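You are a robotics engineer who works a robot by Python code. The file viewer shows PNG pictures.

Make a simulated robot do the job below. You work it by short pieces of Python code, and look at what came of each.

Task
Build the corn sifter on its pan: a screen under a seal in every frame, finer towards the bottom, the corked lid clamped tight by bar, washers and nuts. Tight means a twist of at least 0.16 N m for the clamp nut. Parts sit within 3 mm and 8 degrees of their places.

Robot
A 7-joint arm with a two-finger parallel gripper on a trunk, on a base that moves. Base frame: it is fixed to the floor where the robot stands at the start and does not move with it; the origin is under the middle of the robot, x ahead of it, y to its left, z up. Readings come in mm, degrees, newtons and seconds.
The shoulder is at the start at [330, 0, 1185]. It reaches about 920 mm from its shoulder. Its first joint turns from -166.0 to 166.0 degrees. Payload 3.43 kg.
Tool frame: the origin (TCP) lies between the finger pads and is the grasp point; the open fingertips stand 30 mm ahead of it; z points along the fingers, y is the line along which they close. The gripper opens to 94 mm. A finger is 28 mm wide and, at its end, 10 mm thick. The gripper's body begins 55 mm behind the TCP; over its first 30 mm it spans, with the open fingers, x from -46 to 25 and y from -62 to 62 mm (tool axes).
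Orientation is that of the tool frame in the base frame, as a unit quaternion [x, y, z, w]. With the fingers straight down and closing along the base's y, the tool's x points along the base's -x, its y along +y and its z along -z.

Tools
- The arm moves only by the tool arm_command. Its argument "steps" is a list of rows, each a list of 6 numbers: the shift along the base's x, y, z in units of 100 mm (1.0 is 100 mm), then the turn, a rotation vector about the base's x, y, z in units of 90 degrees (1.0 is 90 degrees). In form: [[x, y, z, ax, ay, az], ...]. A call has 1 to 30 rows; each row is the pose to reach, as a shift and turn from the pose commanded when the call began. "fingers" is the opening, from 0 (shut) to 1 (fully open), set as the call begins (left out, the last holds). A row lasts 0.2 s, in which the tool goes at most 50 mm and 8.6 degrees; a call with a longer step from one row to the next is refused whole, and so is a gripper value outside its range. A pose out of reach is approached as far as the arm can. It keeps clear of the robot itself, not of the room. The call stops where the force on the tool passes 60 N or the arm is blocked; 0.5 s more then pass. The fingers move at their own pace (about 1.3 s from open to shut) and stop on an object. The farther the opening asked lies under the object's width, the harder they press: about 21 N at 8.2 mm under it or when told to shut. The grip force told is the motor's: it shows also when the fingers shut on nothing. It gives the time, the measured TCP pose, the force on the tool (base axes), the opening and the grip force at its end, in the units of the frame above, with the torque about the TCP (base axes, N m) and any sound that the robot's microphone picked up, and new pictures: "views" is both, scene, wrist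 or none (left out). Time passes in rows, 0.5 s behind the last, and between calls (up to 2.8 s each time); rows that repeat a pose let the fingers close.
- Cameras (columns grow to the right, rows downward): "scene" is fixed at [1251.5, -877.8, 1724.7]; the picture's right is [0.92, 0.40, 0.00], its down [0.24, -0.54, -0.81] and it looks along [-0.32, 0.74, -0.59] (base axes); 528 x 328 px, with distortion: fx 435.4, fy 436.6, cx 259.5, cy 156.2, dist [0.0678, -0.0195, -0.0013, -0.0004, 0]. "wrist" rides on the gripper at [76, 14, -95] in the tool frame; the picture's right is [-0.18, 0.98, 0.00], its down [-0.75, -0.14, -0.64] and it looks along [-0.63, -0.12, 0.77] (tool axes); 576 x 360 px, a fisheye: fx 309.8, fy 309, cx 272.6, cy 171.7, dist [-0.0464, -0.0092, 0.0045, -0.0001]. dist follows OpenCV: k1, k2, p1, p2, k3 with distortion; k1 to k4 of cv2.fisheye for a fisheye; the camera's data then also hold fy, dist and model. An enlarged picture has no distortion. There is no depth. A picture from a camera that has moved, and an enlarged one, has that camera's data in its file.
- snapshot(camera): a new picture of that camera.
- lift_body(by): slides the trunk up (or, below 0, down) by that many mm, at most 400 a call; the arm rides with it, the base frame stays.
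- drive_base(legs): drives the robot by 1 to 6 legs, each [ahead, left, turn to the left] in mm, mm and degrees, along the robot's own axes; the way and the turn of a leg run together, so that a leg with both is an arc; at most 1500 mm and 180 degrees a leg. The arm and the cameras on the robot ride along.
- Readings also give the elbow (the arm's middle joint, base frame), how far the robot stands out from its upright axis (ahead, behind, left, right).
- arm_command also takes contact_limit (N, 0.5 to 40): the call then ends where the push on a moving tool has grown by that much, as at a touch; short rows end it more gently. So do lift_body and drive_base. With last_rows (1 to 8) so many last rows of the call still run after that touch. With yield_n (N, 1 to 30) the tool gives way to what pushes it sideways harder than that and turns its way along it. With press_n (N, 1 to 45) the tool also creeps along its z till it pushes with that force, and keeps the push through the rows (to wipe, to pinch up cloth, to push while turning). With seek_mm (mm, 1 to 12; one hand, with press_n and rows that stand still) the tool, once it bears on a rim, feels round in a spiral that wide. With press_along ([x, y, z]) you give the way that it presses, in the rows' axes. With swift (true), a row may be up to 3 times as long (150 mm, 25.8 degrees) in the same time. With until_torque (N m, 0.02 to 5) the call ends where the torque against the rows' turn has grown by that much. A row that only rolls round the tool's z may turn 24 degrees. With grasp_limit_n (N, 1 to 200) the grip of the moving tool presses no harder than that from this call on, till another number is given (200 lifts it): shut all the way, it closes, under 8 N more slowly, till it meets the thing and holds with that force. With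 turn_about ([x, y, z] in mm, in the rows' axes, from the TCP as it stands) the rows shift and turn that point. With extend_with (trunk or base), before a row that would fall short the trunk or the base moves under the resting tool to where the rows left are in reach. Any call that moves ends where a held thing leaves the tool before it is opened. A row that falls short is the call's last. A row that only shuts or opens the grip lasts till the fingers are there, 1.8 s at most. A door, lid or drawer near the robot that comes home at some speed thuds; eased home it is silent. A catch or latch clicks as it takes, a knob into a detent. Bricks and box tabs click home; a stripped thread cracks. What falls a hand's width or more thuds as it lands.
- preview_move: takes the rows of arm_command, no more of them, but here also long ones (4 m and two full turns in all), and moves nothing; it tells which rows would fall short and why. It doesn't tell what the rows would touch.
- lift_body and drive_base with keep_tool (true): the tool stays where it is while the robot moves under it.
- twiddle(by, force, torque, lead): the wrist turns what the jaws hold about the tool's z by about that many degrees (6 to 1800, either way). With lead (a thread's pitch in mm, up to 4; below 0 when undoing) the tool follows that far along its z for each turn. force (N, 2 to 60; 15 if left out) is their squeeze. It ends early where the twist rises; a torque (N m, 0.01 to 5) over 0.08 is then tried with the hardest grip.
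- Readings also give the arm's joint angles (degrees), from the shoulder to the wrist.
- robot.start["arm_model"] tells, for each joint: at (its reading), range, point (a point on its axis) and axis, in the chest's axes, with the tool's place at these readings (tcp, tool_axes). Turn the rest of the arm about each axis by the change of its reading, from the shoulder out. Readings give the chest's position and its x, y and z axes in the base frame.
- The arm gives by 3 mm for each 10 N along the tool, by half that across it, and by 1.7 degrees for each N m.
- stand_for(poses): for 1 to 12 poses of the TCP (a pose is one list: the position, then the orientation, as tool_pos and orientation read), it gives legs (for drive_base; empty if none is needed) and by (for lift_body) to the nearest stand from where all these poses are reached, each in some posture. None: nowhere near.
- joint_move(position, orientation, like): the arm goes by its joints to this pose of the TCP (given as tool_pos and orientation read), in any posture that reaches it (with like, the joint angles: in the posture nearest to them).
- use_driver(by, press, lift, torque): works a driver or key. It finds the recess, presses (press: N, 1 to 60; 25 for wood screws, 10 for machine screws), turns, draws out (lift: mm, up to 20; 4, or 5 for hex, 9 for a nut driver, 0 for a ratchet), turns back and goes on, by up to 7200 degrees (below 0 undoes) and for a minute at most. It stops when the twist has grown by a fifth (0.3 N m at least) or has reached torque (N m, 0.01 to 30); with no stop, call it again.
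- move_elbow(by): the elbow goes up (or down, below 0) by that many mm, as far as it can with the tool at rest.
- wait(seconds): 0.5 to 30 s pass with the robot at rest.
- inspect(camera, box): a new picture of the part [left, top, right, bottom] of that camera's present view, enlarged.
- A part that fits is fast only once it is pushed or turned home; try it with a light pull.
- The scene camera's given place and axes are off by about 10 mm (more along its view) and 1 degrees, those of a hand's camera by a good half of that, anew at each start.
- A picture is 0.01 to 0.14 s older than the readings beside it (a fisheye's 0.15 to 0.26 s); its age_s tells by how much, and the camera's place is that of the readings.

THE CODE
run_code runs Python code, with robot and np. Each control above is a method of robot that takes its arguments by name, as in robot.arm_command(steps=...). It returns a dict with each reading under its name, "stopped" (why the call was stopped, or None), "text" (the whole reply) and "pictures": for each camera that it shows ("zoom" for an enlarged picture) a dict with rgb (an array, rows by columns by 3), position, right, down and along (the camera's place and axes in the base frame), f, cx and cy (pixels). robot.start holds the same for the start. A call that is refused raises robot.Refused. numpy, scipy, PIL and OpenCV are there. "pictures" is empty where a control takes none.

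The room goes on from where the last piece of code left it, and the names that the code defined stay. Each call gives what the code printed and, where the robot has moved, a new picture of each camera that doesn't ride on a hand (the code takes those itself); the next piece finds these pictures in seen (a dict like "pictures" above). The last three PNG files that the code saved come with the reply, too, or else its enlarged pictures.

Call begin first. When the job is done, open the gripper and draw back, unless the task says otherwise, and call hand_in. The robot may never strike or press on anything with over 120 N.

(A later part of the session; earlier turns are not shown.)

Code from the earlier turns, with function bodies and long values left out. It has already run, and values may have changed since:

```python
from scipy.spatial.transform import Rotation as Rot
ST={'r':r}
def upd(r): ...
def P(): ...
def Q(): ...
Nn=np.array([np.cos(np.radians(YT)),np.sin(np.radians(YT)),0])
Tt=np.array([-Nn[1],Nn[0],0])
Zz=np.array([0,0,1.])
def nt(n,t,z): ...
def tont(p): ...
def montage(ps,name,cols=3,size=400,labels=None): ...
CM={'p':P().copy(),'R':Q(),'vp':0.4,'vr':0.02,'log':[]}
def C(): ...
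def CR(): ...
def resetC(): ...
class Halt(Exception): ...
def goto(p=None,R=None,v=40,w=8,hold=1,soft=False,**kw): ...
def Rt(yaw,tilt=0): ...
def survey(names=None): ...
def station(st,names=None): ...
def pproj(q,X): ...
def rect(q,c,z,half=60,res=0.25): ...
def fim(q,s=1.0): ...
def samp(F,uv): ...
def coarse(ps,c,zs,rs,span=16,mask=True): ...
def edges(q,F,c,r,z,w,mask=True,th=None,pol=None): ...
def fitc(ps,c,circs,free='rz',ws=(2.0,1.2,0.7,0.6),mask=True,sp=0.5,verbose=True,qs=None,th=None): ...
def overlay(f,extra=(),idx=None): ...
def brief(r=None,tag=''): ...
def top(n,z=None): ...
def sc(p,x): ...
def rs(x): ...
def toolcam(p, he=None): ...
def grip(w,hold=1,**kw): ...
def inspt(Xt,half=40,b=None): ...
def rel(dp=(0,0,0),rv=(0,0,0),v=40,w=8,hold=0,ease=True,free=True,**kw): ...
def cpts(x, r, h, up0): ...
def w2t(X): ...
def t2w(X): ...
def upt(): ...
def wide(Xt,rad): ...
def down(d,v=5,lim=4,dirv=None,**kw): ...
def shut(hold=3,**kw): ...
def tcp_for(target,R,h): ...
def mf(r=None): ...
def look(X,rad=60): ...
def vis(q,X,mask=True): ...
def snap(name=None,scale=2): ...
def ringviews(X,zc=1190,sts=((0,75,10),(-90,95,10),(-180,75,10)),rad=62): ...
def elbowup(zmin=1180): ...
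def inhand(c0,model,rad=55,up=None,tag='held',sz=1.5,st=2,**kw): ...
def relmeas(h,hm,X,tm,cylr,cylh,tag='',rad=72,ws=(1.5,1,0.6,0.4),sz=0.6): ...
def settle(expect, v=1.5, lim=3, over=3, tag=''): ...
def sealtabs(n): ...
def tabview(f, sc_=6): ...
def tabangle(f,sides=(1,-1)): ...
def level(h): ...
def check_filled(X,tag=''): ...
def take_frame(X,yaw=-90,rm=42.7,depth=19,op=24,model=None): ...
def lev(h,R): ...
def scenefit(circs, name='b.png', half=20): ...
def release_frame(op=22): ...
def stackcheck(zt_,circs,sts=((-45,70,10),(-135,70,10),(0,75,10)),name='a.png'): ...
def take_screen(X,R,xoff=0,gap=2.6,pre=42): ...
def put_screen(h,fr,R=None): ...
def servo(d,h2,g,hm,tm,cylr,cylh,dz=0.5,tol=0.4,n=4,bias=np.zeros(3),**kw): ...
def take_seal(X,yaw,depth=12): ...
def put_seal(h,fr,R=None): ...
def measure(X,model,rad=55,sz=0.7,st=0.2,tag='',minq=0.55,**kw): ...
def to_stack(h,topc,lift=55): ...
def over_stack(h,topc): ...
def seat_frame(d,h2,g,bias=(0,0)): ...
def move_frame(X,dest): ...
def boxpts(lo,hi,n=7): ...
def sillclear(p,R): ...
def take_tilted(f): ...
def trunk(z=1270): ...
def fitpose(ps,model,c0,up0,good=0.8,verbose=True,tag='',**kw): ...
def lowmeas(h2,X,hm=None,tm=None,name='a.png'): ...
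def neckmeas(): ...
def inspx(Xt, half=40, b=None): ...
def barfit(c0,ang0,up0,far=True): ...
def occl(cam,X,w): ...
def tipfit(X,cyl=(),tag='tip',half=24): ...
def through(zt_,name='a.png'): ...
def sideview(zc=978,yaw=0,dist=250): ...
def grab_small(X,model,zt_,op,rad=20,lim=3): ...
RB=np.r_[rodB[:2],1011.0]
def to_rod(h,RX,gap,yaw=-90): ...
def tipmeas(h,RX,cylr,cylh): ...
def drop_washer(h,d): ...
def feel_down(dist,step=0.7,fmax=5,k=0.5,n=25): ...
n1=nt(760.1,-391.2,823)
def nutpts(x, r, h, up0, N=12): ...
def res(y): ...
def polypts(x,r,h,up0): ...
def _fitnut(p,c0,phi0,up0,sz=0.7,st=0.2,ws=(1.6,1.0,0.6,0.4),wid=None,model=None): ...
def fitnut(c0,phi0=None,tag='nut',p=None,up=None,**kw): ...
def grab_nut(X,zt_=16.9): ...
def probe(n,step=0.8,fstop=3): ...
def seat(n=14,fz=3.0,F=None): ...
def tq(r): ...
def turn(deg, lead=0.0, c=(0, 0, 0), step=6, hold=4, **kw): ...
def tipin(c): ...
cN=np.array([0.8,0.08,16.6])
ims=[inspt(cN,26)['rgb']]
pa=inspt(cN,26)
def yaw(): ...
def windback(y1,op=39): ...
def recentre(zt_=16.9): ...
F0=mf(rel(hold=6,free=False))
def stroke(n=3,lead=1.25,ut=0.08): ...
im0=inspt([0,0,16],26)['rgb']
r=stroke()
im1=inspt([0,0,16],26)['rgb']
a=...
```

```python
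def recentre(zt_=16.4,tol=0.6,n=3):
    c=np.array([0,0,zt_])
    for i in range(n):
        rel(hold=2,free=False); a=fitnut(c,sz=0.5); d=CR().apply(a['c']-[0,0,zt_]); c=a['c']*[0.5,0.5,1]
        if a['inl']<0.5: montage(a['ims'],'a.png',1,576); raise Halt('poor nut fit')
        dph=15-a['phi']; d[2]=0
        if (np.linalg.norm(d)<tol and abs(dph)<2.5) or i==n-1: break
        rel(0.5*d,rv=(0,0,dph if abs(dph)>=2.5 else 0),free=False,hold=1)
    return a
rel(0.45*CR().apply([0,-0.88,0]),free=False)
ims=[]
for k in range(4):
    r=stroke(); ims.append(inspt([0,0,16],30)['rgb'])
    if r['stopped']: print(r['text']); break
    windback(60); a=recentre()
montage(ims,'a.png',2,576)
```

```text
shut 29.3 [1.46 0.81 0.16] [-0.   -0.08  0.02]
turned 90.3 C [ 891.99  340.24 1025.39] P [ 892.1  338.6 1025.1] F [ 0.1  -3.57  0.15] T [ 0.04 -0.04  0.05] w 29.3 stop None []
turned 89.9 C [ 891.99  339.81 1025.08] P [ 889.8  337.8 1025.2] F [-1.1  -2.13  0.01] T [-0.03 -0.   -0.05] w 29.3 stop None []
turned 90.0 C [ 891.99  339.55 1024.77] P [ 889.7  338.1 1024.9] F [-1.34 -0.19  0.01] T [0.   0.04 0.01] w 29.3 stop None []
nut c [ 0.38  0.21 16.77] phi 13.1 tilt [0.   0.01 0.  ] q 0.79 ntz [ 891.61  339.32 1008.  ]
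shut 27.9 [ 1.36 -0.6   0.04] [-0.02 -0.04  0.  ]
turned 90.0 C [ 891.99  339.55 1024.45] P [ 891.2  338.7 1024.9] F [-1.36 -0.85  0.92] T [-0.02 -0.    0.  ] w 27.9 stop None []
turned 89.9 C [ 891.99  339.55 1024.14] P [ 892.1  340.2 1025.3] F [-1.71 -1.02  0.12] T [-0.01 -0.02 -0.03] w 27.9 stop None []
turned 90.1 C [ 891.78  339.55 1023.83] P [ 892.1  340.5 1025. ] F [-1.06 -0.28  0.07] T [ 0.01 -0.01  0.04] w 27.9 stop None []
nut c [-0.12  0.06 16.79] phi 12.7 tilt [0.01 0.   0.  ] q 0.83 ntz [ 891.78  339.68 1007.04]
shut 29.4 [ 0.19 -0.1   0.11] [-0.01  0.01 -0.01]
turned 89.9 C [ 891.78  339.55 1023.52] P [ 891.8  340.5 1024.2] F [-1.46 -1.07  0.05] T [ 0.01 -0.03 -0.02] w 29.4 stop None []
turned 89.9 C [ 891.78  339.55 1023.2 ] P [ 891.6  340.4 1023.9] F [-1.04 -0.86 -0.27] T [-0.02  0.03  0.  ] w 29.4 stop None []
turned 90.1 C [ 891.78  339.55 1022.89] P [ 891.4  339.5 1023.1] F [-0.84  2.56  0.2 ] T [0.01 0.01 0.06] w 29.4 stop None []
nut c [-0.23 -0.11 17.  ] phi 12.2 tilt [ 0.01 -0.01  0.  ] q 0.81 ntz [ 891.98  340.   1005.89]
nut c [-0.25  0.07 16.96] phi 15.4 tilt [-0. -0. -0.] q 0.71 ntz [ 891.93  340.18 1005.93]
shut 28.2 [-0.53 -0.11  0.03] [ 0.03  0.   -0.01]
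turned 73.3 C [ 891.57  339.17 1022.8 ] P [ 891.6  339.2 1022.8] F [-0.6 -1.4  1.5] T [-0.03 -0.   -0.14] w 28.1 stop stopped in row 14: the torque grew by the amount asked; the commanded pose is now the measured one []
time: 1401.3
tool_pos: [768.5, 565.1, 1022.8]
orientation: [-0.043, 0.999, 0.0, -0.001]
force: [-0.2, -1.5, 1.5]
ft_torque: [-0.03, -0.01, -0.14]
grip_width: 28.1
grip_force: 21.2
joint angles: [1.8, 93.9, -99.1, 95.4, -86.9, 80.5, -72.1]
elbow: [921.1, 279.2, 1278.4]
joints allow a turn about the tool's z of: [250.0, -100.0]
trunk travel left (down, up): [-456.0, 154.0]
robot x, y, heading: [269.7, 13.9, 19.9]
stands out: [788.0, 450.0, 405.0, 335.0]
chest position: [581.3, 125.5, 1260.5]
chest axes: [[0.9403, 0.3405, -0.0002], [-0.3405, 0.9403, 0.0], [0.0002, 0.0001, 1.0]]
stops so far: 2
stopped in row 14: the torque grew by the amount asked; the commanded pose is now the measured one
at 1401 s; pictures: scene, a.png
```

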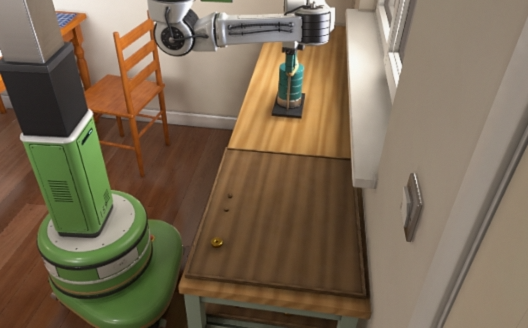

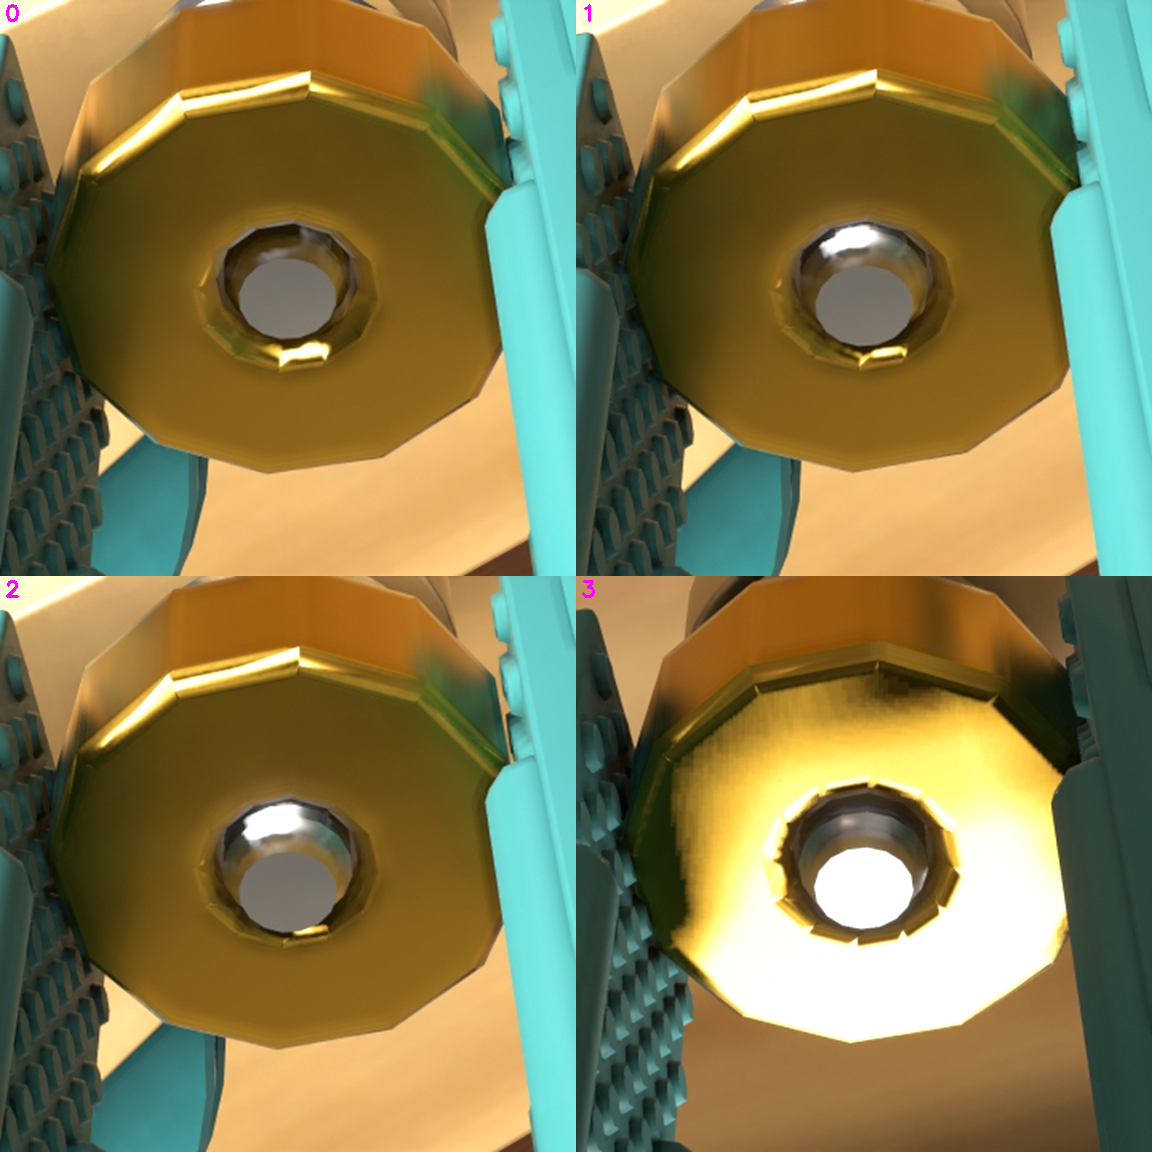

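```python
print([round(tq(rel(hold=2,free=False)),2) for i in range(4)])
grip(40,hold=3); a=fitnut([0,0,17],sz=0.5); NA=a['w']; print(yaw())
rel((0,0,25),v=6,free=False); rel((0,0,45),v=15,hold=1)
goto(None,Rt(-90),w=8,hold=2); pa=wide(w2t(NA),60)
goto(nt(870,120,1095),Rt(-90),v=35); goto(nt(850,-200,960),Rt(-90),v=35,fingers=50/94)
goto(nt(760.1,-391.2,930),Rt(-90),v=25); goto(nt(760.1,-391.2,858),Rt(-90),v=15,hold=2); brief()
fb=fitnut(w2t(n1)); montage([pa['rgb']]+fb['ims'],'a.png',2,576)
```

```text
[-0.1, -0.12, -0.1, -0.13]
nut c [ 0.13 -0.04 16.77] phi 13.9 tilt [-0.01  0.04 -0.  ] q 0.83 ntz [ 891.4   339.17 1006.03]
-10.570668359646106
 t 1419.7 ntz [ 759.5 -390.8  856.8] C [ 760.  -391.1  857.7] yaw,tilt,roll [-90.1  -0.1  -0.1] F [-0.3  0.4 -0.3] T [-0.    0.03 -0.01] w 50.0 g 0.1 elb [ 492. -391. 1254.] j [ 115   93 -125  104  -96   55  -95] | stop: None ['mean force: [0.27, -0.54, -0.25]']
nut c [ 0.66  1.67 34.64] phi 28.9 tilt [ 0.03 -0.03 -0.  ] q 0.92 ntz [ 761.64 -390.45  823.09]
at 1420 s; pictures: scene, a.png
```

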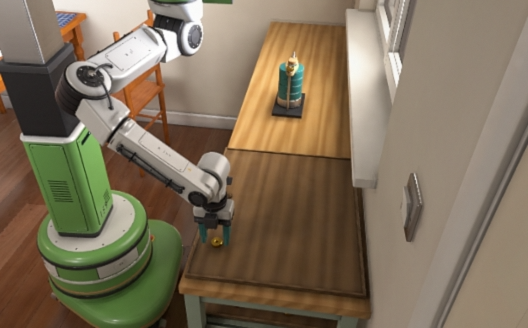

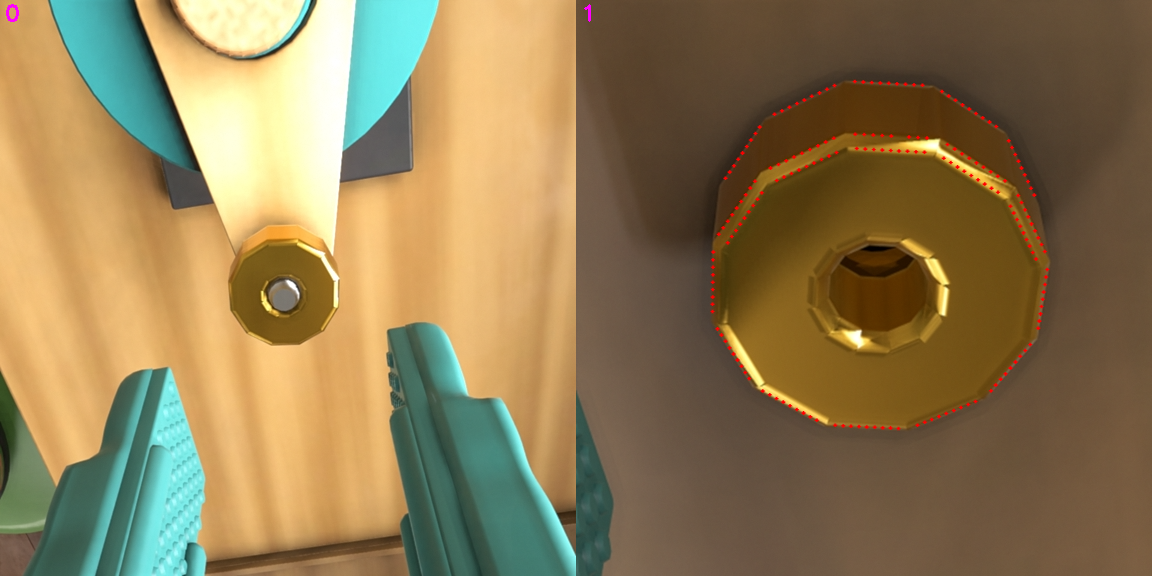

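```python
goto(fb['w']+[0,0,34.6],Rt(-104),w=8,hold=2)
h=grab_nut(fb['w'])
```

```text
nut c [ 0.32 -0.79 35.12] phi 15.2 tilt [0.03 0.02 0.  ] q 0.87 ntz [ 761.02 -390.07  822.75]
nut c [-0.73 -0.1  25.78] phi 18.0 tilt [-0.01  0.03  0.  ] q 0.77 ntz [ 760.76 -390.77  822.87]
nut c [-0.61  0.46 17.03] phi 11.8 tilt [ 0.01 -0.01 -0.  ] q 0.73 ntz [ 761.1  -391.27  822.74]
nut c [ 0.33 -0.07 16.8 ] phi 11.8 tilt [ 0.01 -0.01 -0.  ] q 0.75 ntz [ 761.03 -390.68  822.89]
 t 1427.4 ntz [ 760.4 -390.6  840.9] C [ 761.  -391.   839.7] yaw,tilt,roll [-107.1   -0.1   -0.1] F [ 0.2  0.  -0.3] T [-0.01  0.08  0.01] w 29.2 g 21.4 elb [ 495. -394. 1240.] j [ 114   91 -126  102  -98   55  -78] | stop: None ['mean force: [0.14, 0.01, -0.09]']
held c [ 0.63 -0.01 16.59] phi 11.9 tilt [ 0.69  0.21 -0.  ] q 0.92 ntz [ 761.29 -390.43  878.04]
at 1430 s; pictures: scene, a.png
```

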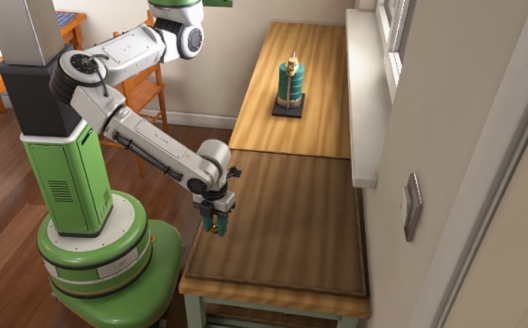

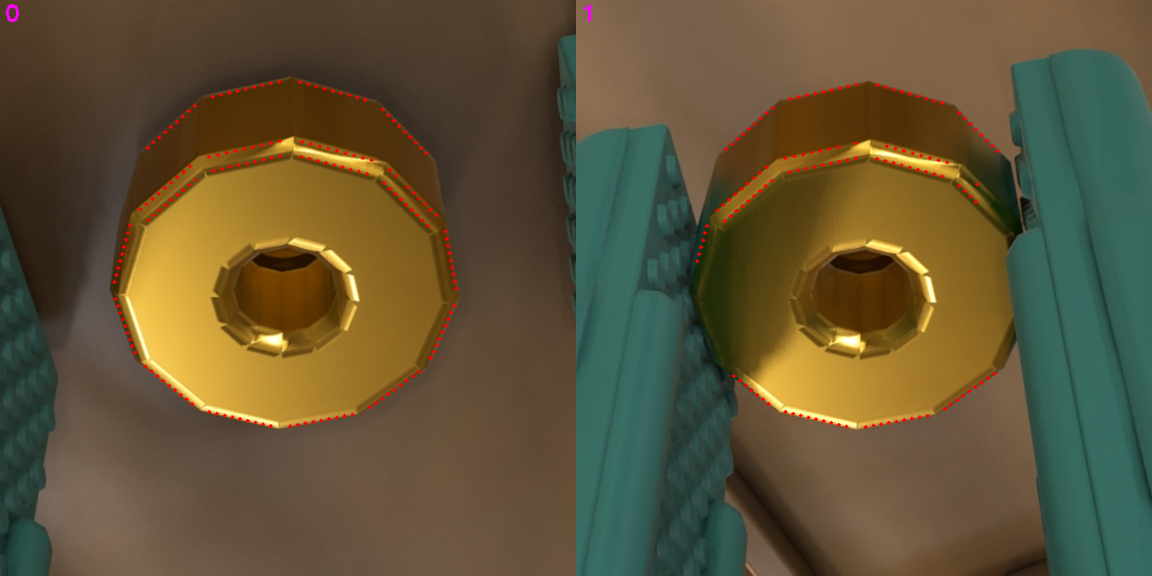

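```python
c=tont(C()); goto(nt(c[0],c[1],940),v=20); goto(nt(850,-200,960),Rt(-90),v=30)
to_rod(h,RB,58)
goto(tcp_for(RB+[0,0,58],Rt(0),h['c']),Rt(0),w=8); goto(tcp_for(RB+[0,0,58],Rt(60),h['c']),Rt(60),w=8,hold=2); brief()
print([l for l in ST['r']['text'].split('\n') if 'allow' in l])
h=fitnut(h['c'],12,st=2,sz=0.5,tag='held')
d,f=tipmeas(h,RB,15.2,(-11.5,1))
montage(h['ims']+f['ims'],'a.png',2,576); print(tont(f['w']))
```

```text
t 1441.8 ntz [ 895.6  474.  1084. ] C [ 895.4  474.1 1084.4] yaw,tilt,roll [-89.8   0.1   0.1] F [-0.7  0.6 -1.3] T [ 0.02 -0.01  0.01] w 29.2 g 21.5 elb [ 914.  146. 1316.] j [ -19  102 -102   67  -75   84   -2] | stop: None ['mean force: [-0.25, 0.2, -1.19]']
 t 1447.1 ntz [ 896.8  475.8 1084.7] C [ 895.8  475.4 1084.6] yaw,tilt,roll [59.9  0.3 -0. ] F [-0.8  0.  -0.9] T [ 0.03 -0.02 -0.01] w 29.2 g 21.2 elb [ 915.  145. 1292.] j [ -19   97  -95   66  -81   89 -151] | stop: None ['mean force: [0.17, -0.54, -0.74]']
["joints allow a turn about the tool's z of: [330.0, -20.0]"]
held c [ 0.52  0.03 16.34] phi 10.9 tilt [ 0.77 -2.13  0.  ] q 0.77 ntz [ 895.54  474.97 1068.27]
tip c [ 0.29  0.83 74.55] moved [-0.49  0.66 -0.06] dtilt 0.0 q 0.92 tries 0
tip-held [ -0.61   0.55 -58.21]
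[ 894.93145614  475.52206756 1010.05800109]
at 1448 s; pictures: scene, a.png
```

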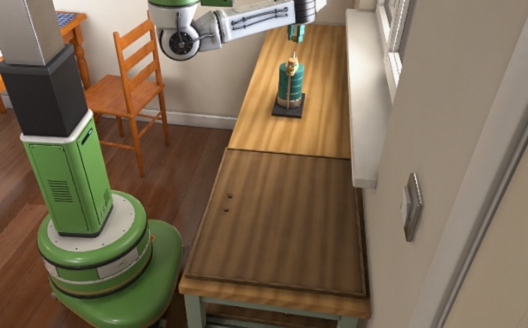

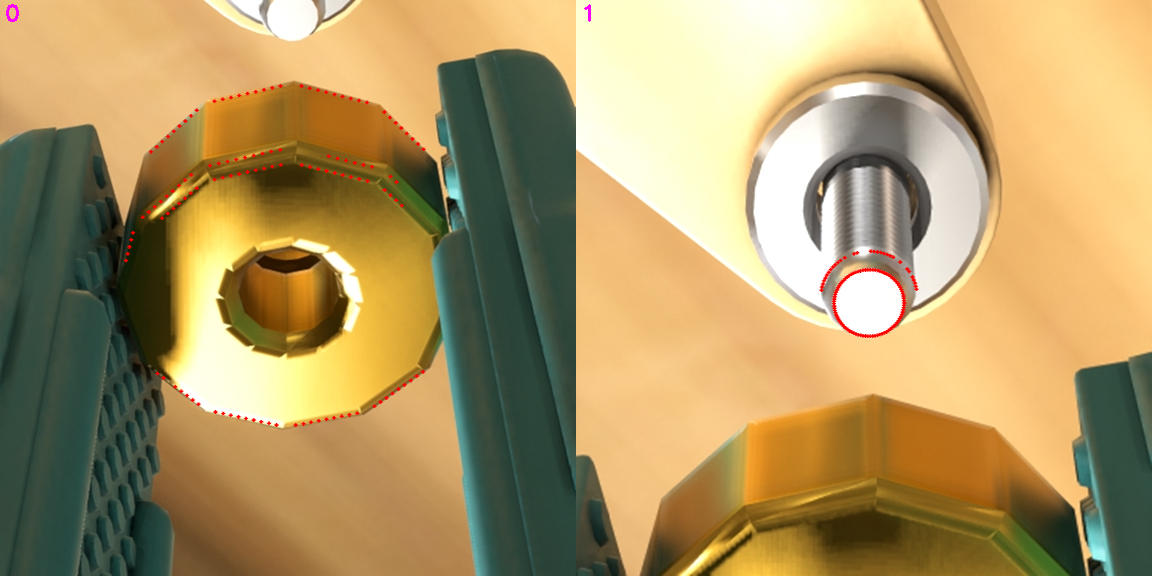

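```python
rel(-0.1*Nn+1.0*Tt+[0,0,-40.5],v=6,free=False,hold=3); brief()
F0=mf(rel(hold=8,free=False)); print('F0',F0.round(2))
def seat2(n=40,fz=3.0,big=0.9):
    F=np.zeros(3)
    for i in range(n):
        lat=F[:2]; L=np.linalg.norm(lat); s=np.zeros(2)
        if L>0.6: s=lat/L*min(0.5,0.15+0.15*L)
        dz=-big if (F[2]<0.7 and L<1.2) else (-0.5 if F[2]<fz-1 else (-0.25 if F[2]<fz else (0.3 if F[2]>fz+3 else 0)))
        if L<=1.2 and dz==0: return True
        if C()[2]<1024.5: return False
        r=rel(s[0]*Nn+s[1]*Tt+[0,0,dz],free=False,hold=5); F=mf(r)-F0
        print(tont(C()).round(2),tont(P()).round(1),F.round(2))
    return False
print(seat2())
pa=wide(h['c']+[0,0,10],35); hb=fitnut(h['c'],12,st=2,sz=0.5,tag='held')
montage([pa['rgb']]+hb['ims'],'a.png',2,576)
```

```text
t 1450.1 ntz [ 895.3  476.7 1046.1] C [ 895.7  476.4 1044.1] yaw,tilt,roll [59.7  0.3 -0. ] F [-0.6  0.5 -1.1] T [-0.03  0.03  0.01] w 29.2 g 21.2 elb [ 920.  149. 1272.] j [ -19   94  -96   66  -83   86 -151] | stop: None ['mean force: [0.26, 0.32, -1.02]']
F0 [ 0.15  0.   -0.64]
[ 895.74  476.42 1043.21] [ 895.3  476.7 1044.4] [ 0.12 -0.15  0.11]
[ 895.74  476.42 1042.31] [ 897.3  475.8 1043.5] [-0.25  0.09  0.06]
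[ 895.74  476.42 1041.41] [ 895.3  476.8 1040.8] [-0.   -0.23 -0.28]
[ 895.74  476.42 1040.51] [ 894.6  476.9 1041. ] [ 0.05 -0.15 -0.17]
[ 895.74  476.42 1039.61] [ 895.4  476.5 1040.4] [-0.22  0.25  0.02]
[ 895.74  476.42 1038.71] [ 894.8  476.2 1040.2] [ 0.13 -0.21  0.2 ]
[ 895.74  476.42 1037.81] [ 895.4  477.  1039.9] [-0.09 -0.2   0.02]
[ 895.74  476.42 1036.91] [ 895.2  476.7 1037.8] [0.14 0.18 0.21]
[ 895.74  476.42 1036.01] [ 895.2  476.7 1037.8] [-0.07 -0.14  0.05]
[ 895.74  476.42 1035.11] [ 895.9  476.8 1036.8] [-0.06  0.19 -0.17]
[ 895.74  476.42 1034.21] [ 895.   475.6 1035.2] [0.16 0.19 0.06]
[ 895.74  476.42 1033.31] [ 895.6  476.6 1034.9] [-0.3  -0.24  0.04]
[ 895.74  476.42 1032.41] [ 896.   476.3 1034.6] [0.54 0.11 0.07]
[ 895.74  476.42 1031.51] [ 896.1  477.2 1032.2] [-0.18  0.04 -0.34]
[ 895.74  476.42 1030.61] [ 895.5  475.2 1029.9] [-0.14  0.26 -0.26]
[ 895.74  476.42 1029.71] [ 895.9  476.3 1029.6] [-0.33  0.13  0.1 ]
[ 895.74  476.42 1028.81] [ 896.1  476.7 1029.1] [-0.18  0.45 -0.23]
[ 895.74  476.42 1027.91] [ 896.1  476.7 1029.1] [-0.36  0.03 -0.26]
[ 895.74  476.42 1027.01] [ 895.3  476.7 1028.9] [0.37 0.24 0.04]
[ 895.74  476.42 1026.11] [ 897.1  475.5 1027.6] [-0.19  2.34  0.48]
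[ 895.7   476.92 1025.61] [ 897.1  475.6 1027.6] [-0.57 -0.42  3.88]
True
held c [ 0.8   0.06 16.02] phi 12.0 tilt [ 1.26 -2.03  0.  ] q 0.8 ntz [ 895.24  476.23 1009.6 ]
at 1479 s; pictures: scene, a.png
```

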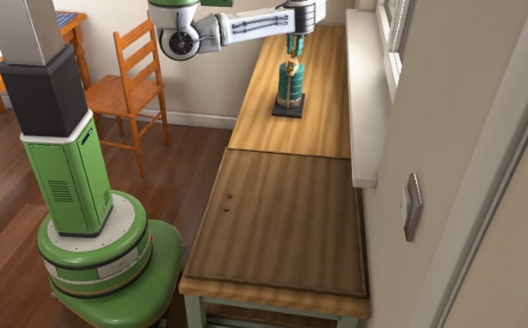

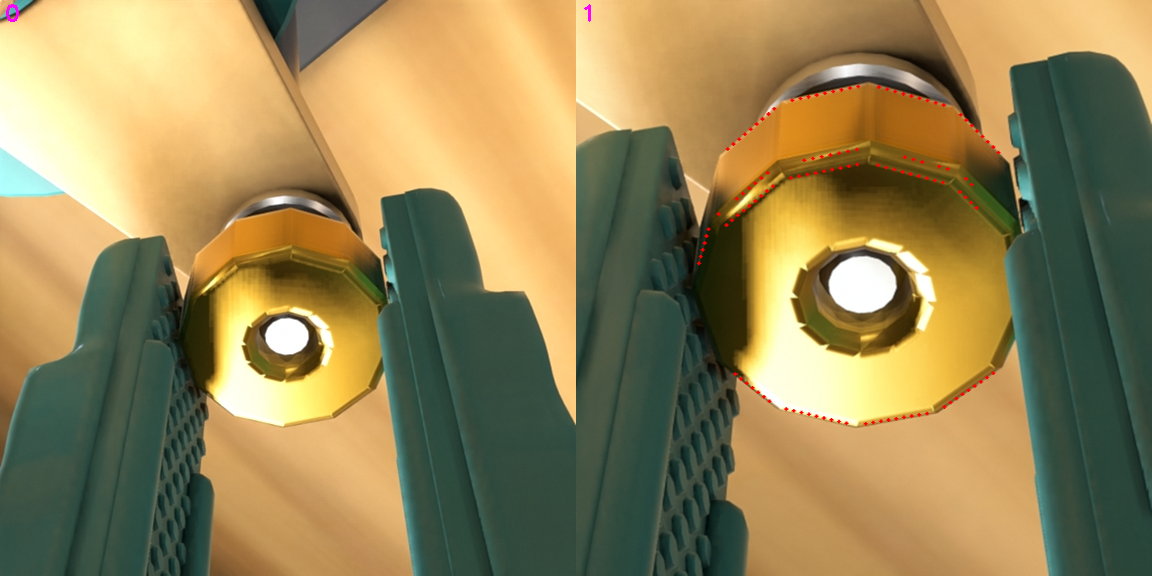

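```python
cN=np.array([0.6,0.05,16.5]); ims=[inspt(cN,26)['rgb']]
for i in range(3):
    r=turn(90,lead=1.25,c=cN,until_torque=0.2)
    if r['stopped']: raise Halt('early torque')
    F=mf(r)-F0; s=np.clip(F*[0.12,0.12,0],-0.5,0.5)*(np.abs(F)>1.5)
    if np.any(s): rel(s[0]*Nn+s[1]*Tt,free=False)
ims.append(inspt(cN,26)['rgb'])
r=rel([0,0,1.2],free=False,hold=6); print(tont(C()).round(1),tont(P()).round(1),(mf(r)-F0).round(2))
for i in range(4):
    r=rel([0,0,0.7],free=False,hold=6); F=mf(r)-F0; print(tont(C()).round(1),tont(P()).round(1),F.round(2))
    if F[2]<-2.5: break
r=rel([0,0,-1.1],free=False,hold=6); print(tont(C()).round(1),tont(P()).round(1),(mf(r)-F0).round(2))
montage(ims,'a.png',2,576)
```

```text
turned 90.1 C [ 895.85  476.08 1025.3 ] P [ 895.9  475.4 1027.7] F [ 1.22 -2.13  4.45] T [0.02 0.01 0.03] w 29.2 stop None []
turned 89.9 C [ 895.01  475.67 1024.99] P [ 894.2  474.6 1026.3] F [-1.55 -2.79  4.06] T [0.01 0.08 0.01] w 29.2 stop None []
turned 90.1 C [ 894.68  476.17 1024.67] P [ 895.   475.3 1026.6] F [-0.87  2.43  3.51] T [ 0.01 -0.04  0.02] w 29.2 stop None []
[ 894.7  476.5 1025.9] [ 895.   475.4 1026.7] [-0.99 -0.9   1.86]
[ 894.7  476.5 1026.6] [ 895.   475.4 1026.7] [-1.08 -0.95 -1.06]
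[ 894.7  476.5 1027.3] [ 895.   475.4 1026.7] [-1.4  -0.87 -3.66]
[ 894.7  476.5 1026.2] [ 895.   475.3 1026.7] [ 1.69  0.03 -1.43]
at 1498 s; pictures: scene, a.png
```

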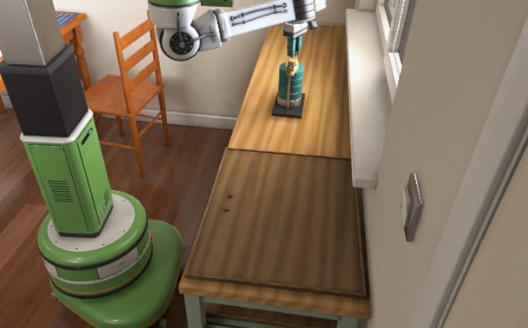

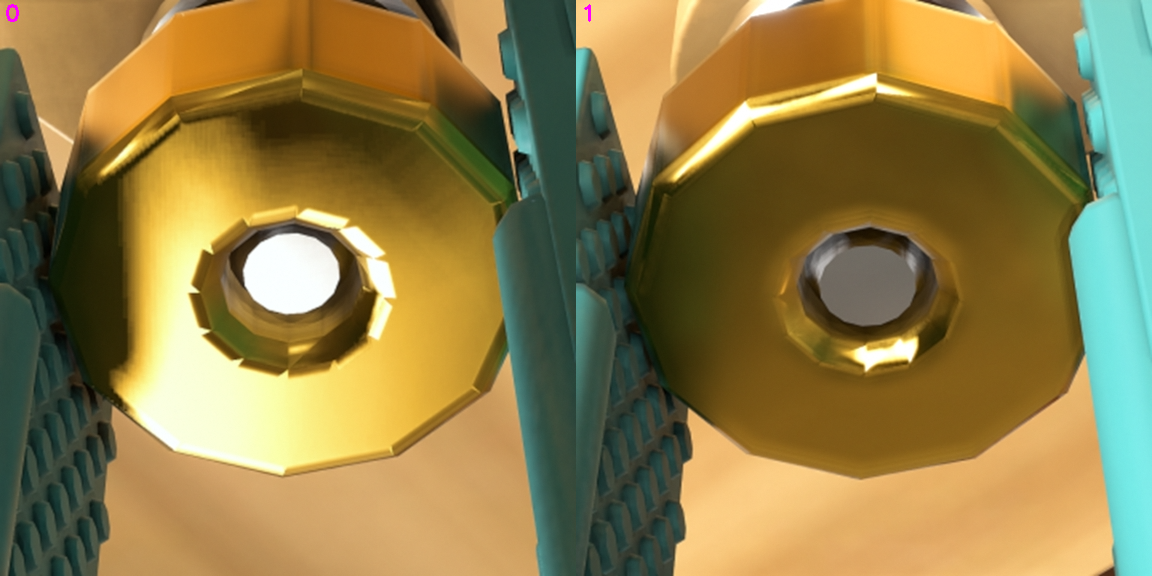

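```python
windback(60); a=recentre(); F0=mf(rel(hold=6,free=False))
ims=[]
for k in range(4):
    r=stroke(); ims.append(inspt([0,0,16],30)['rgb'])
    if r['stopped']: print(r['text']); break
    windback(60); a=recentre()
montage(ims,'a.png',2,576)
```

```text
nut c [-0.62 -1.8  16.13] phi 12.2 tilt [0.   0.01 0.  ] q 0.87 ntz [ 896.53  476.09 1010.04]
nut c [ 0.65 -0.8  16.15] phi 15.2 tilt [ 0.   -0.01  0.  ] q 0.89 ntz [ 896.02  475.33 1010.03]
nut c [ 0.18 -0.12 16.56] phi 15.0 tilt [ 0.02 -0.02  0.  ] q 0.86 ntz [ 895.83  475.59 1009.61]
shut 28.3 [0.64 0.21 0.38] [-0.01 -0.04  0.  ]
turned 90.1 C [ 895.82  475.82 1025.86] P [ 895.4  475.6 1027.2] F [ 2.82 -0.22  1.56] T [-0.01 -0.01  0.04] w 28.2 stop None []
turned 90.1 C [ 896.16  475.82 1025.78] P [ 895.   474.8 1026.8] F [-0.99 -3.14  0.13] T [-0.06 -0.02  0.  ] w 28.2 stop None []
turned 90.0 C [ 896.16  475.44 1025.47] P [ 895.   475.3 1026.5] F [-2.87  1.48  0.93] T [-0.04  0.06  0.02] w 28.2 stop None []
nut c [ 0.02  0.45 16.5 ] phi 10.7 tilt [-0. -0. -0.] q 0.85 ntz [ 895.4   475.64 1008.97]
nut c [-0.83  0.43 16.55] phi 15.0 tilt [-0.  0. -0.] q 0.87 ntz [ 895.57  476.47 1008.92]
nut c [ 0.36 -0.   16.92] phi 14.9 tilt [-0.   -0.02 -0.  ] q 0.85 ntz [ 895.43  475.68 1008.55]
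shut 29.1 [ 1.75 -0.21  0.14] [-0.01 -0.01  0.01]
turned 89.9 C [ 895.6   476.01 1025.16] P [ 895.   474.5 1026.2] F [2.09 0.08 1.7 ] T [ 0.04 -0.03 -0.03] w 29.1 stop None []
turned 89.8 C [ 895.85  476.01 1025.1 ] P [ 894.8  474.5 1025.9] F [-0.81 -0.79  0.01] T [ 0.01 -0.   -0.01] w 29.1 stop None []
turned 89.8 C [ 895.85  476.01 1024.79] P [ 895.5  476.3 1025.3] F [-1.41 -0.67  0.13] T [-0.03 -0.01  0.02] w 29.1 stop None []
nut c [ 0.79  0.52 16.39] phi 10.5 tilt [-0.   -0.01 -0.  ] q 0.89 ntz [ 894.99  475.58 1008.4 ]
nut c [ 0.15 -0.51 16.34] phi 14.7 tilt [-0.01 -0.01 -0.  ] q 0.88 ntz [ 895.81  475.44 1008.45]
shut 28.2 [ 1.14 -0.14  0.34] [-0.05 -0.02 -0.03]
turned 89.9 C [ 895.42  475.8  1024.48] P [ 895.2  474.6 1025.9] F [ 2.11 -2.47  0.37] T [ 0.08 -0.05  0.03] w 28.1 stop None []
turned 89.9 C [ 895.68  475.51 1024.16] P [ 895.   474.3 1025.2] F [-0.24 -1.22  1.12] T [-0.02 -0.07  0.  ] w 28.1 stop None []
turned 90.0 C [ 895.68  475.51 1023.85] P [ 895.1  475.6 1023.8] F [-0.6   3.37  0.89] T [-0.04  0.05  0.01] w 28.1 stop None []
nut c [ 0.15 -0.07 16.73] phi 9.2 tilt [-0.01 -0.03 -0.  ] q 0.85 ntz [ 895.65  475.73 1007.12]
nut c [ 0.58  0.25 17.06] phi 14.8 tilt [-0.01 -0.03 -0.  ] q 0.88 ntz [ 895.2   475.39 1006.8 ]
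nut c [ 0.45  0.18 17.28] phi 14.8 tilt [-0.01 -0.02 -0.  ] q 0.87 ntz [ 895.08  475.26 1006.57]
shut 29.1 [ 1.57 -0.18  0.5 ] [-0.01 -0.05 -0.03]
turned 90.1 C [ 895.44  475.62 1023.54] P [ 894.5  476.6 1023.9] F [ 2.93 -0.26  0.99] T [-0.02  0.03  0.03] w 29.1 stop None []
turned 90.1 C [ 895.79  475.62 1023.23] P [ 894.9  475.1 1022.9] F [-1.06 -0.8   0.51] T [-0.05  0.01 -0.02] w 29.1 stop None []
turned 90.1 C [ 895.79  475.62 1022.91] P [ 894.8  475.5 1022.6] F [-1.18  0.94  0.19] T [-0.01 -0.01 -0.03] w 29.1 stop None []
nut c [ 0.14  0.03 16.98] phi 9.1 tilt [ 0.01 -0.05 -0.  ] q 0.91 ntz [ 895.69  475.5  1005.94]
nut c [-0.65  0.77 16.9 ] phi 14.8 tilt [ 0.01 -0.01  0.  ] q 0.86 ntz [ 895.3   476.46 1006.01]
nut c [-0.61  0.81 16.83] phi 14.7 tilt [ 0.01 -0.    0.  ] q 0.86 ntz [ 895.03  476.9  1006.09]
at 1609 s; pictures: scene, a.png
```

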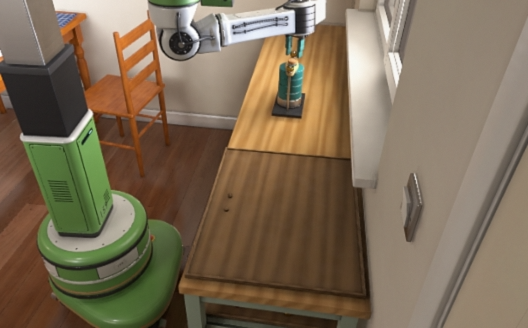

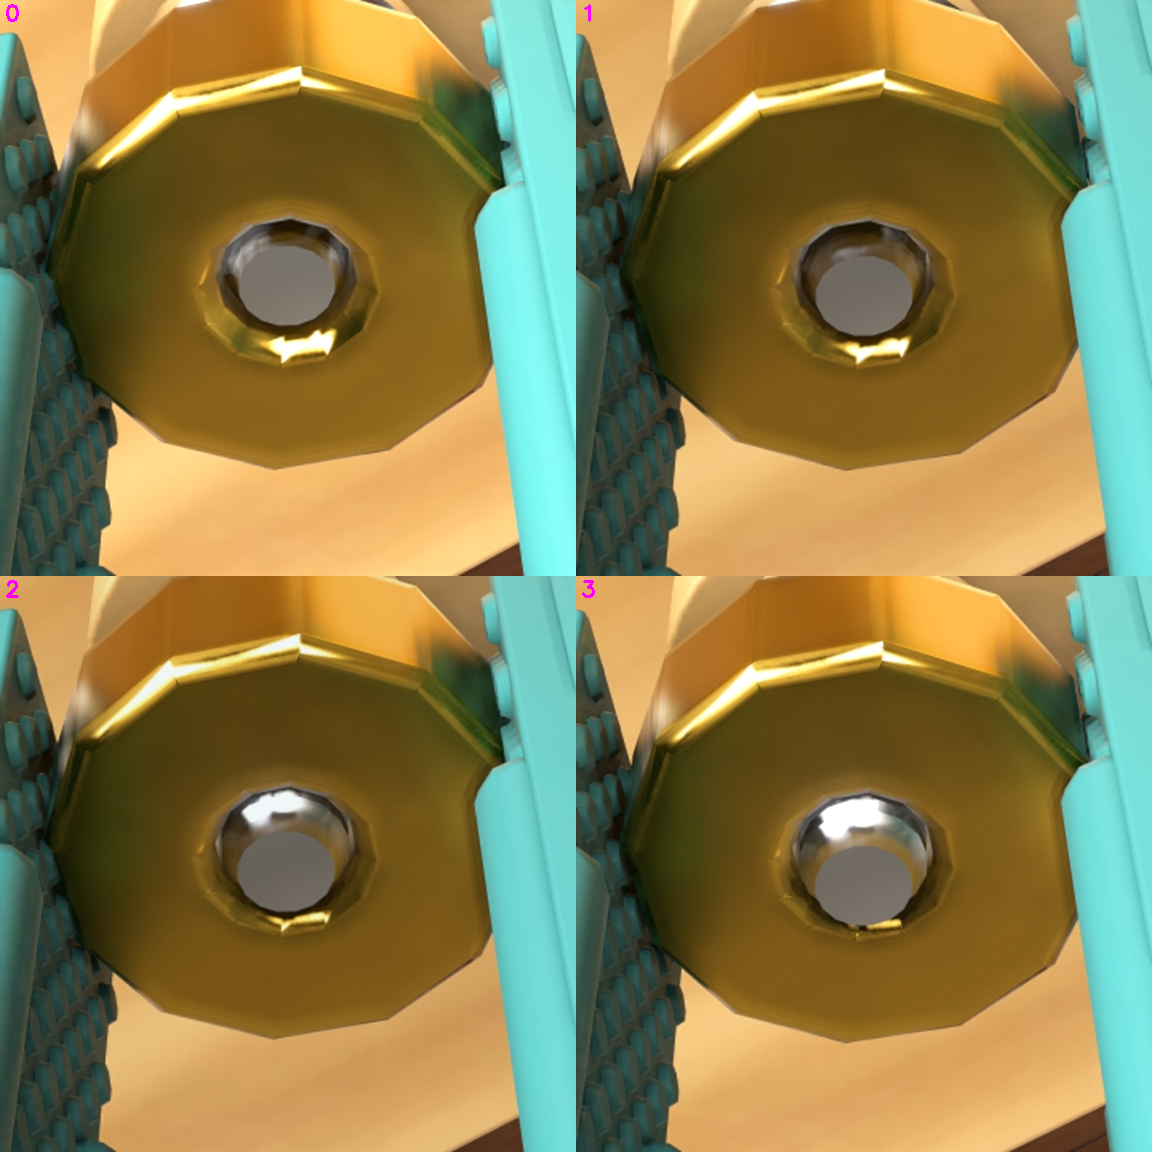

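```python
def tqm(n=4):
    return float(np.mean([tq(rel(hold=1,free=False)) for i in range(n)]))
def turnq(a,lead=1.25,step=2.):
    n=max(1,int(np.ceil(abs(a)/step))); rows=[[0,0,float(-lead*a*(i+1)/n/360/100),0,0,float(-a*(i+1)/n/90)] for i in range(n)]; rows+=[rows[-1]]
    r=upd(robot.arm_command(steps=rows))
    if r['stopped']: resetC(); raise Halt(r['stopped'])
    CM['p']=CM['p']-[0,0,lead*a/360]; CM['R']=Rot.from_rotvec([0,0,-a],degrees=True)*CM['R']; return r
def tighten(goal,T0,big=6,small=2,maxdeg=200):
    tot=0; T=tqm()-T0; print('start',round(T,3))
    while abs(T)<goal and tot<maxdeg:
        a=big if abs(T)<0.045 else small; r=turnq(a); tot+=a; T=(tq(r)+2*tqm(2))/3-T0
        if abs(T)>goal-0.03: T=(3*T+5*(tqm(5)-T0))/8
        print(tot,'T',round(T,3),'F',(mf(ST['r'])-F0).round(1),'w',ST['r']['grip_width'])
    return tot,T
rel(0.4*CR().apply([-0.6,0.8,0]),free=False,hold=2)
T0=tqm(8); F0=mf(rel(hold=6,free=False)); print('T0',T0)
r=shut(hold=5); a0=fitnut([0,0,17],15,sz=0.5)
print(tighten(0.15,T0,maxdeg=150)); a1=fitnut([0,0,17],15,sz=0.5)
montage(a0['ims']+a1['ims'],'a.png',2,576)
```

```text
T0 0.0012499999999999998
nut c [ 0.11  0.17 16.92] phi 14.5 tilt [ 0.02 -0.01  0.  ] q 0.86 ntz [ 895.12  476.32 1005.99]
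start -0.036
6 T 0.032 F [-0.8 -0.9  1.1] w 28.2
12 T 0.035 F [2.9 0.2 1.6] w 28.2
18 T 0.032 F [3.4 0.6 1.2] w 28.2
24 T 0.025 F [3.1 0.4 1.3] w 28.2
30 T 0.012 F [ 2.5 -2.7  2.1] w 28.2
36 T 0.019 F [2.9 0.6 0.3] w 28.2
42 T 0.022 F [3.4 0.4 0.2] w 28.2
48 T -0.005 F [ 2.8 -1.5 -0.1] w 28.2
54 T 0.009 F [ 3.2  1.2 -0.3] w 28.2
60 T 0.032 F [ 2.5 -0.1  0.1] w 28.2
66 T 0.029 F [3.  1.3 0.1] w 28.2
72 T 0.069 F [ 3.3 -2.8  1.3] w 28.2
74 T 0.102 F [ 3.  -2.9  1.3] w 28.2
76 T 0.109 F [ 2.9 -3.2  1.2] w 28.2
78 T 0.138 F [3. 0. 1.] w 28.2
80 T 0.139 F [ 2.9 -0.5  0.2] w 28.2
82 T 0.16 F [-0.8 -1.3  0. ] w 28.2
(82, 0.16)
nut c [ 0.11  0.16 16.97] phi 12.3 tilt [-0.    0.04  0.  ] q 0.89 ntz [ 895.25  476.56 1005.66]
at 1658 s; pictures: scene, a.png
```

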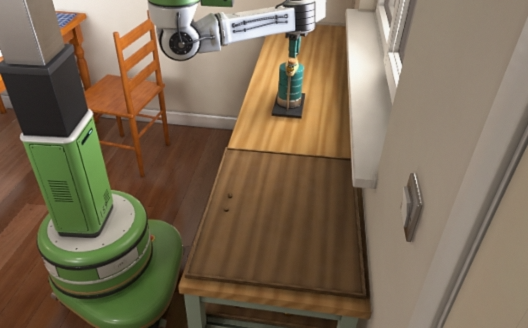

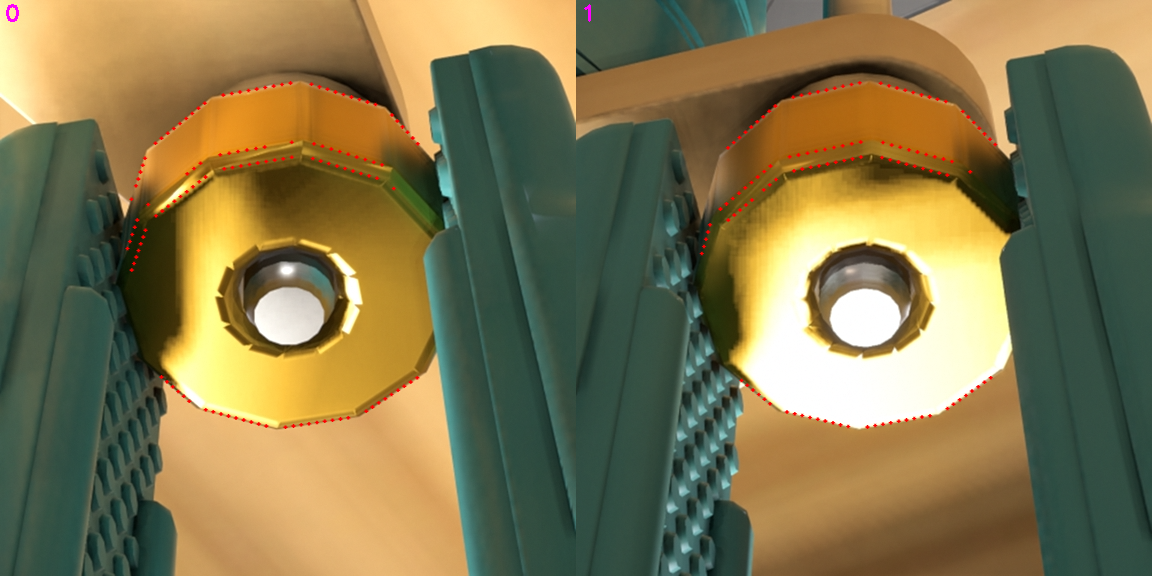

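```python
print(tighten(0.205,T0,maxdeg=20))
grip(40,hold=3); a=fitnut([0,0,17],sz=0.5); NB=a['w']; print('B yaw',yaw(),'phi',a['phi']); angB=[(a['phi']-yaw())%30]
def to_nut(N,y0=None):
    rel((0,0,25),v=6,free=False); rel((0,0,20),v=15,hold=1)
    goto(np.r_[N[:2],C()[2]],None if y0 is None else Rt(y0),v=25,hold=2)
    goto(N+[0,0,42],v=8,hold=2); f=fitnut(w2t(N),sz=0.5); assert f['inl']>0.5
    d=CR().apply(f['c']-[0,0,17]); rel([0.7*d[0],0.7*d[1],0],rv=(0,0,15-f['phi']),free=False)
    r=down(-d[2],v=4,lim=3); assert not r['stopped']
    return recentre(17)
a=to_nut(NA,-10); print('A yaw',yaw(),'phi',a['phi']); angA=[(a['phi']-yaw())%30]
montage(a['ims'],'a.png',1,576)
```

```text
start 0.174
2 T 0.172 F [ 2.8 -0.2 -0. ] w 28.2
4 T 0.216 F [ 2.6 -0.2  0.2] w 28.2
(4, 0.21625)
nut c [-0.57  0.42 17.33] phi 11.3 tilt [-0.01  0.01 -0.  ] q 0.86 ntz [ 895.99  476.58 1005.29]
B yaw -20.141741773340073 phi 11.257224756349602
nut c [-0.03  0.6  42.57] phi 14.0 tilt [-0.01 -0.03  0.  ] q 0.88 ntz [ 891.68  339.48 1005.7 ]
nut c [-0.45  0.28 17.  ] phi 14.8 tilt [ 0.01  0.02 -0.  ] q 0.84 ntz [ 892.12  339.51 1005.7 ]
A yaw -8.95604280632324 phi 14.835787328792957
at 1675 s; pictures: scene, a.png
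```

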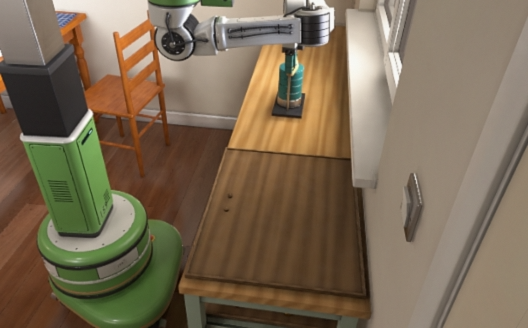

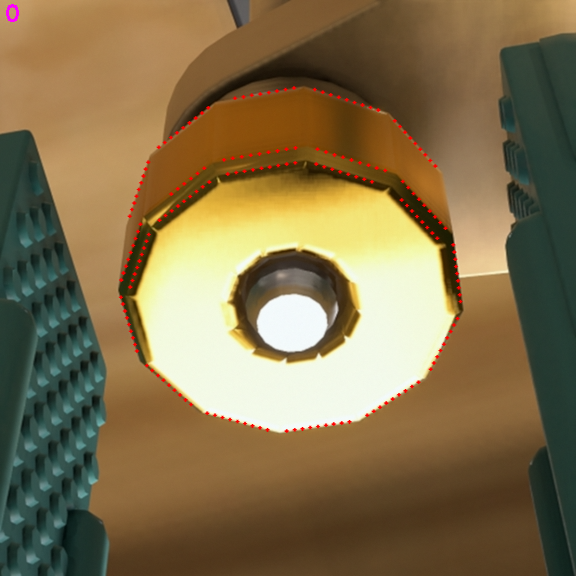

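```python
T0=tqm(8); F0=mf(rel(hold=6,free=False)); print('T0',T0)
r=shut(hold=5); a0=fitnut([0,0,17],15,sz=0.5)
print(tighten(0.25,T0,big=3,maxdeg=60)); a1=fitnut([0,0,17],12,sz=0.5); print('hold',round(tqm(8)-T0,3))
grip(40,hold=3); a=fitnut([0,0,17],sz=0.5); NA=a['w']; angA.append((a['phi']-yaw())%30); print(angA,yaw())
montage(a1['ims']+a['ims'],'a.png',2,576)
```

```text
T0 -0.009999999999999998
nut c [-1.33  0.11 16.74] phi 14.4 tilt [ 0.    0.04 -0.  ] q 0.81 ntz [ 892.97  339.21 1005.96]
start -0.028
3 T 0.143 F [-1.1 -0.6  0.3] w 28.1
5 T 0.157 F [-1.3 -0.7  0.4] w 28.1
7 T 0.16 F [-1.3 -0.8  0.2] w 28.1
9 T 0.17 F [-0.8 -0.4  0.6] w 28.1
11 T 0.203 F [-1.  -0.6  0.3] w 28.1
13 T 0.215 F [-0.7 -0.3  0.2] w 28.1
15 T 0.229 F [-0.3 -0.8  0.3] w 28.1
17 T 0.258 F [-1.1 -1.2  0.1] w 28.1
(17, 0.2575)
nut c [-0.83  0.11 16.73] phi 12.2 tilt [ 0.    0.03 -0.  ] q 0.94 ntz [ 892.43  339.04 1005.91]
hold 0.225
nut c [-0.56 -0.1  17.1 ] phi 11.5 tilt [-0.01  0.    0.  ] q 0.93 ntz [ 892.09  338.96 1005.54]
[np.float64(23.791830135116196), np.float64(7.44934270196989)] -25.95604280632324
at 1710 s; pictures: scene, a.png
```

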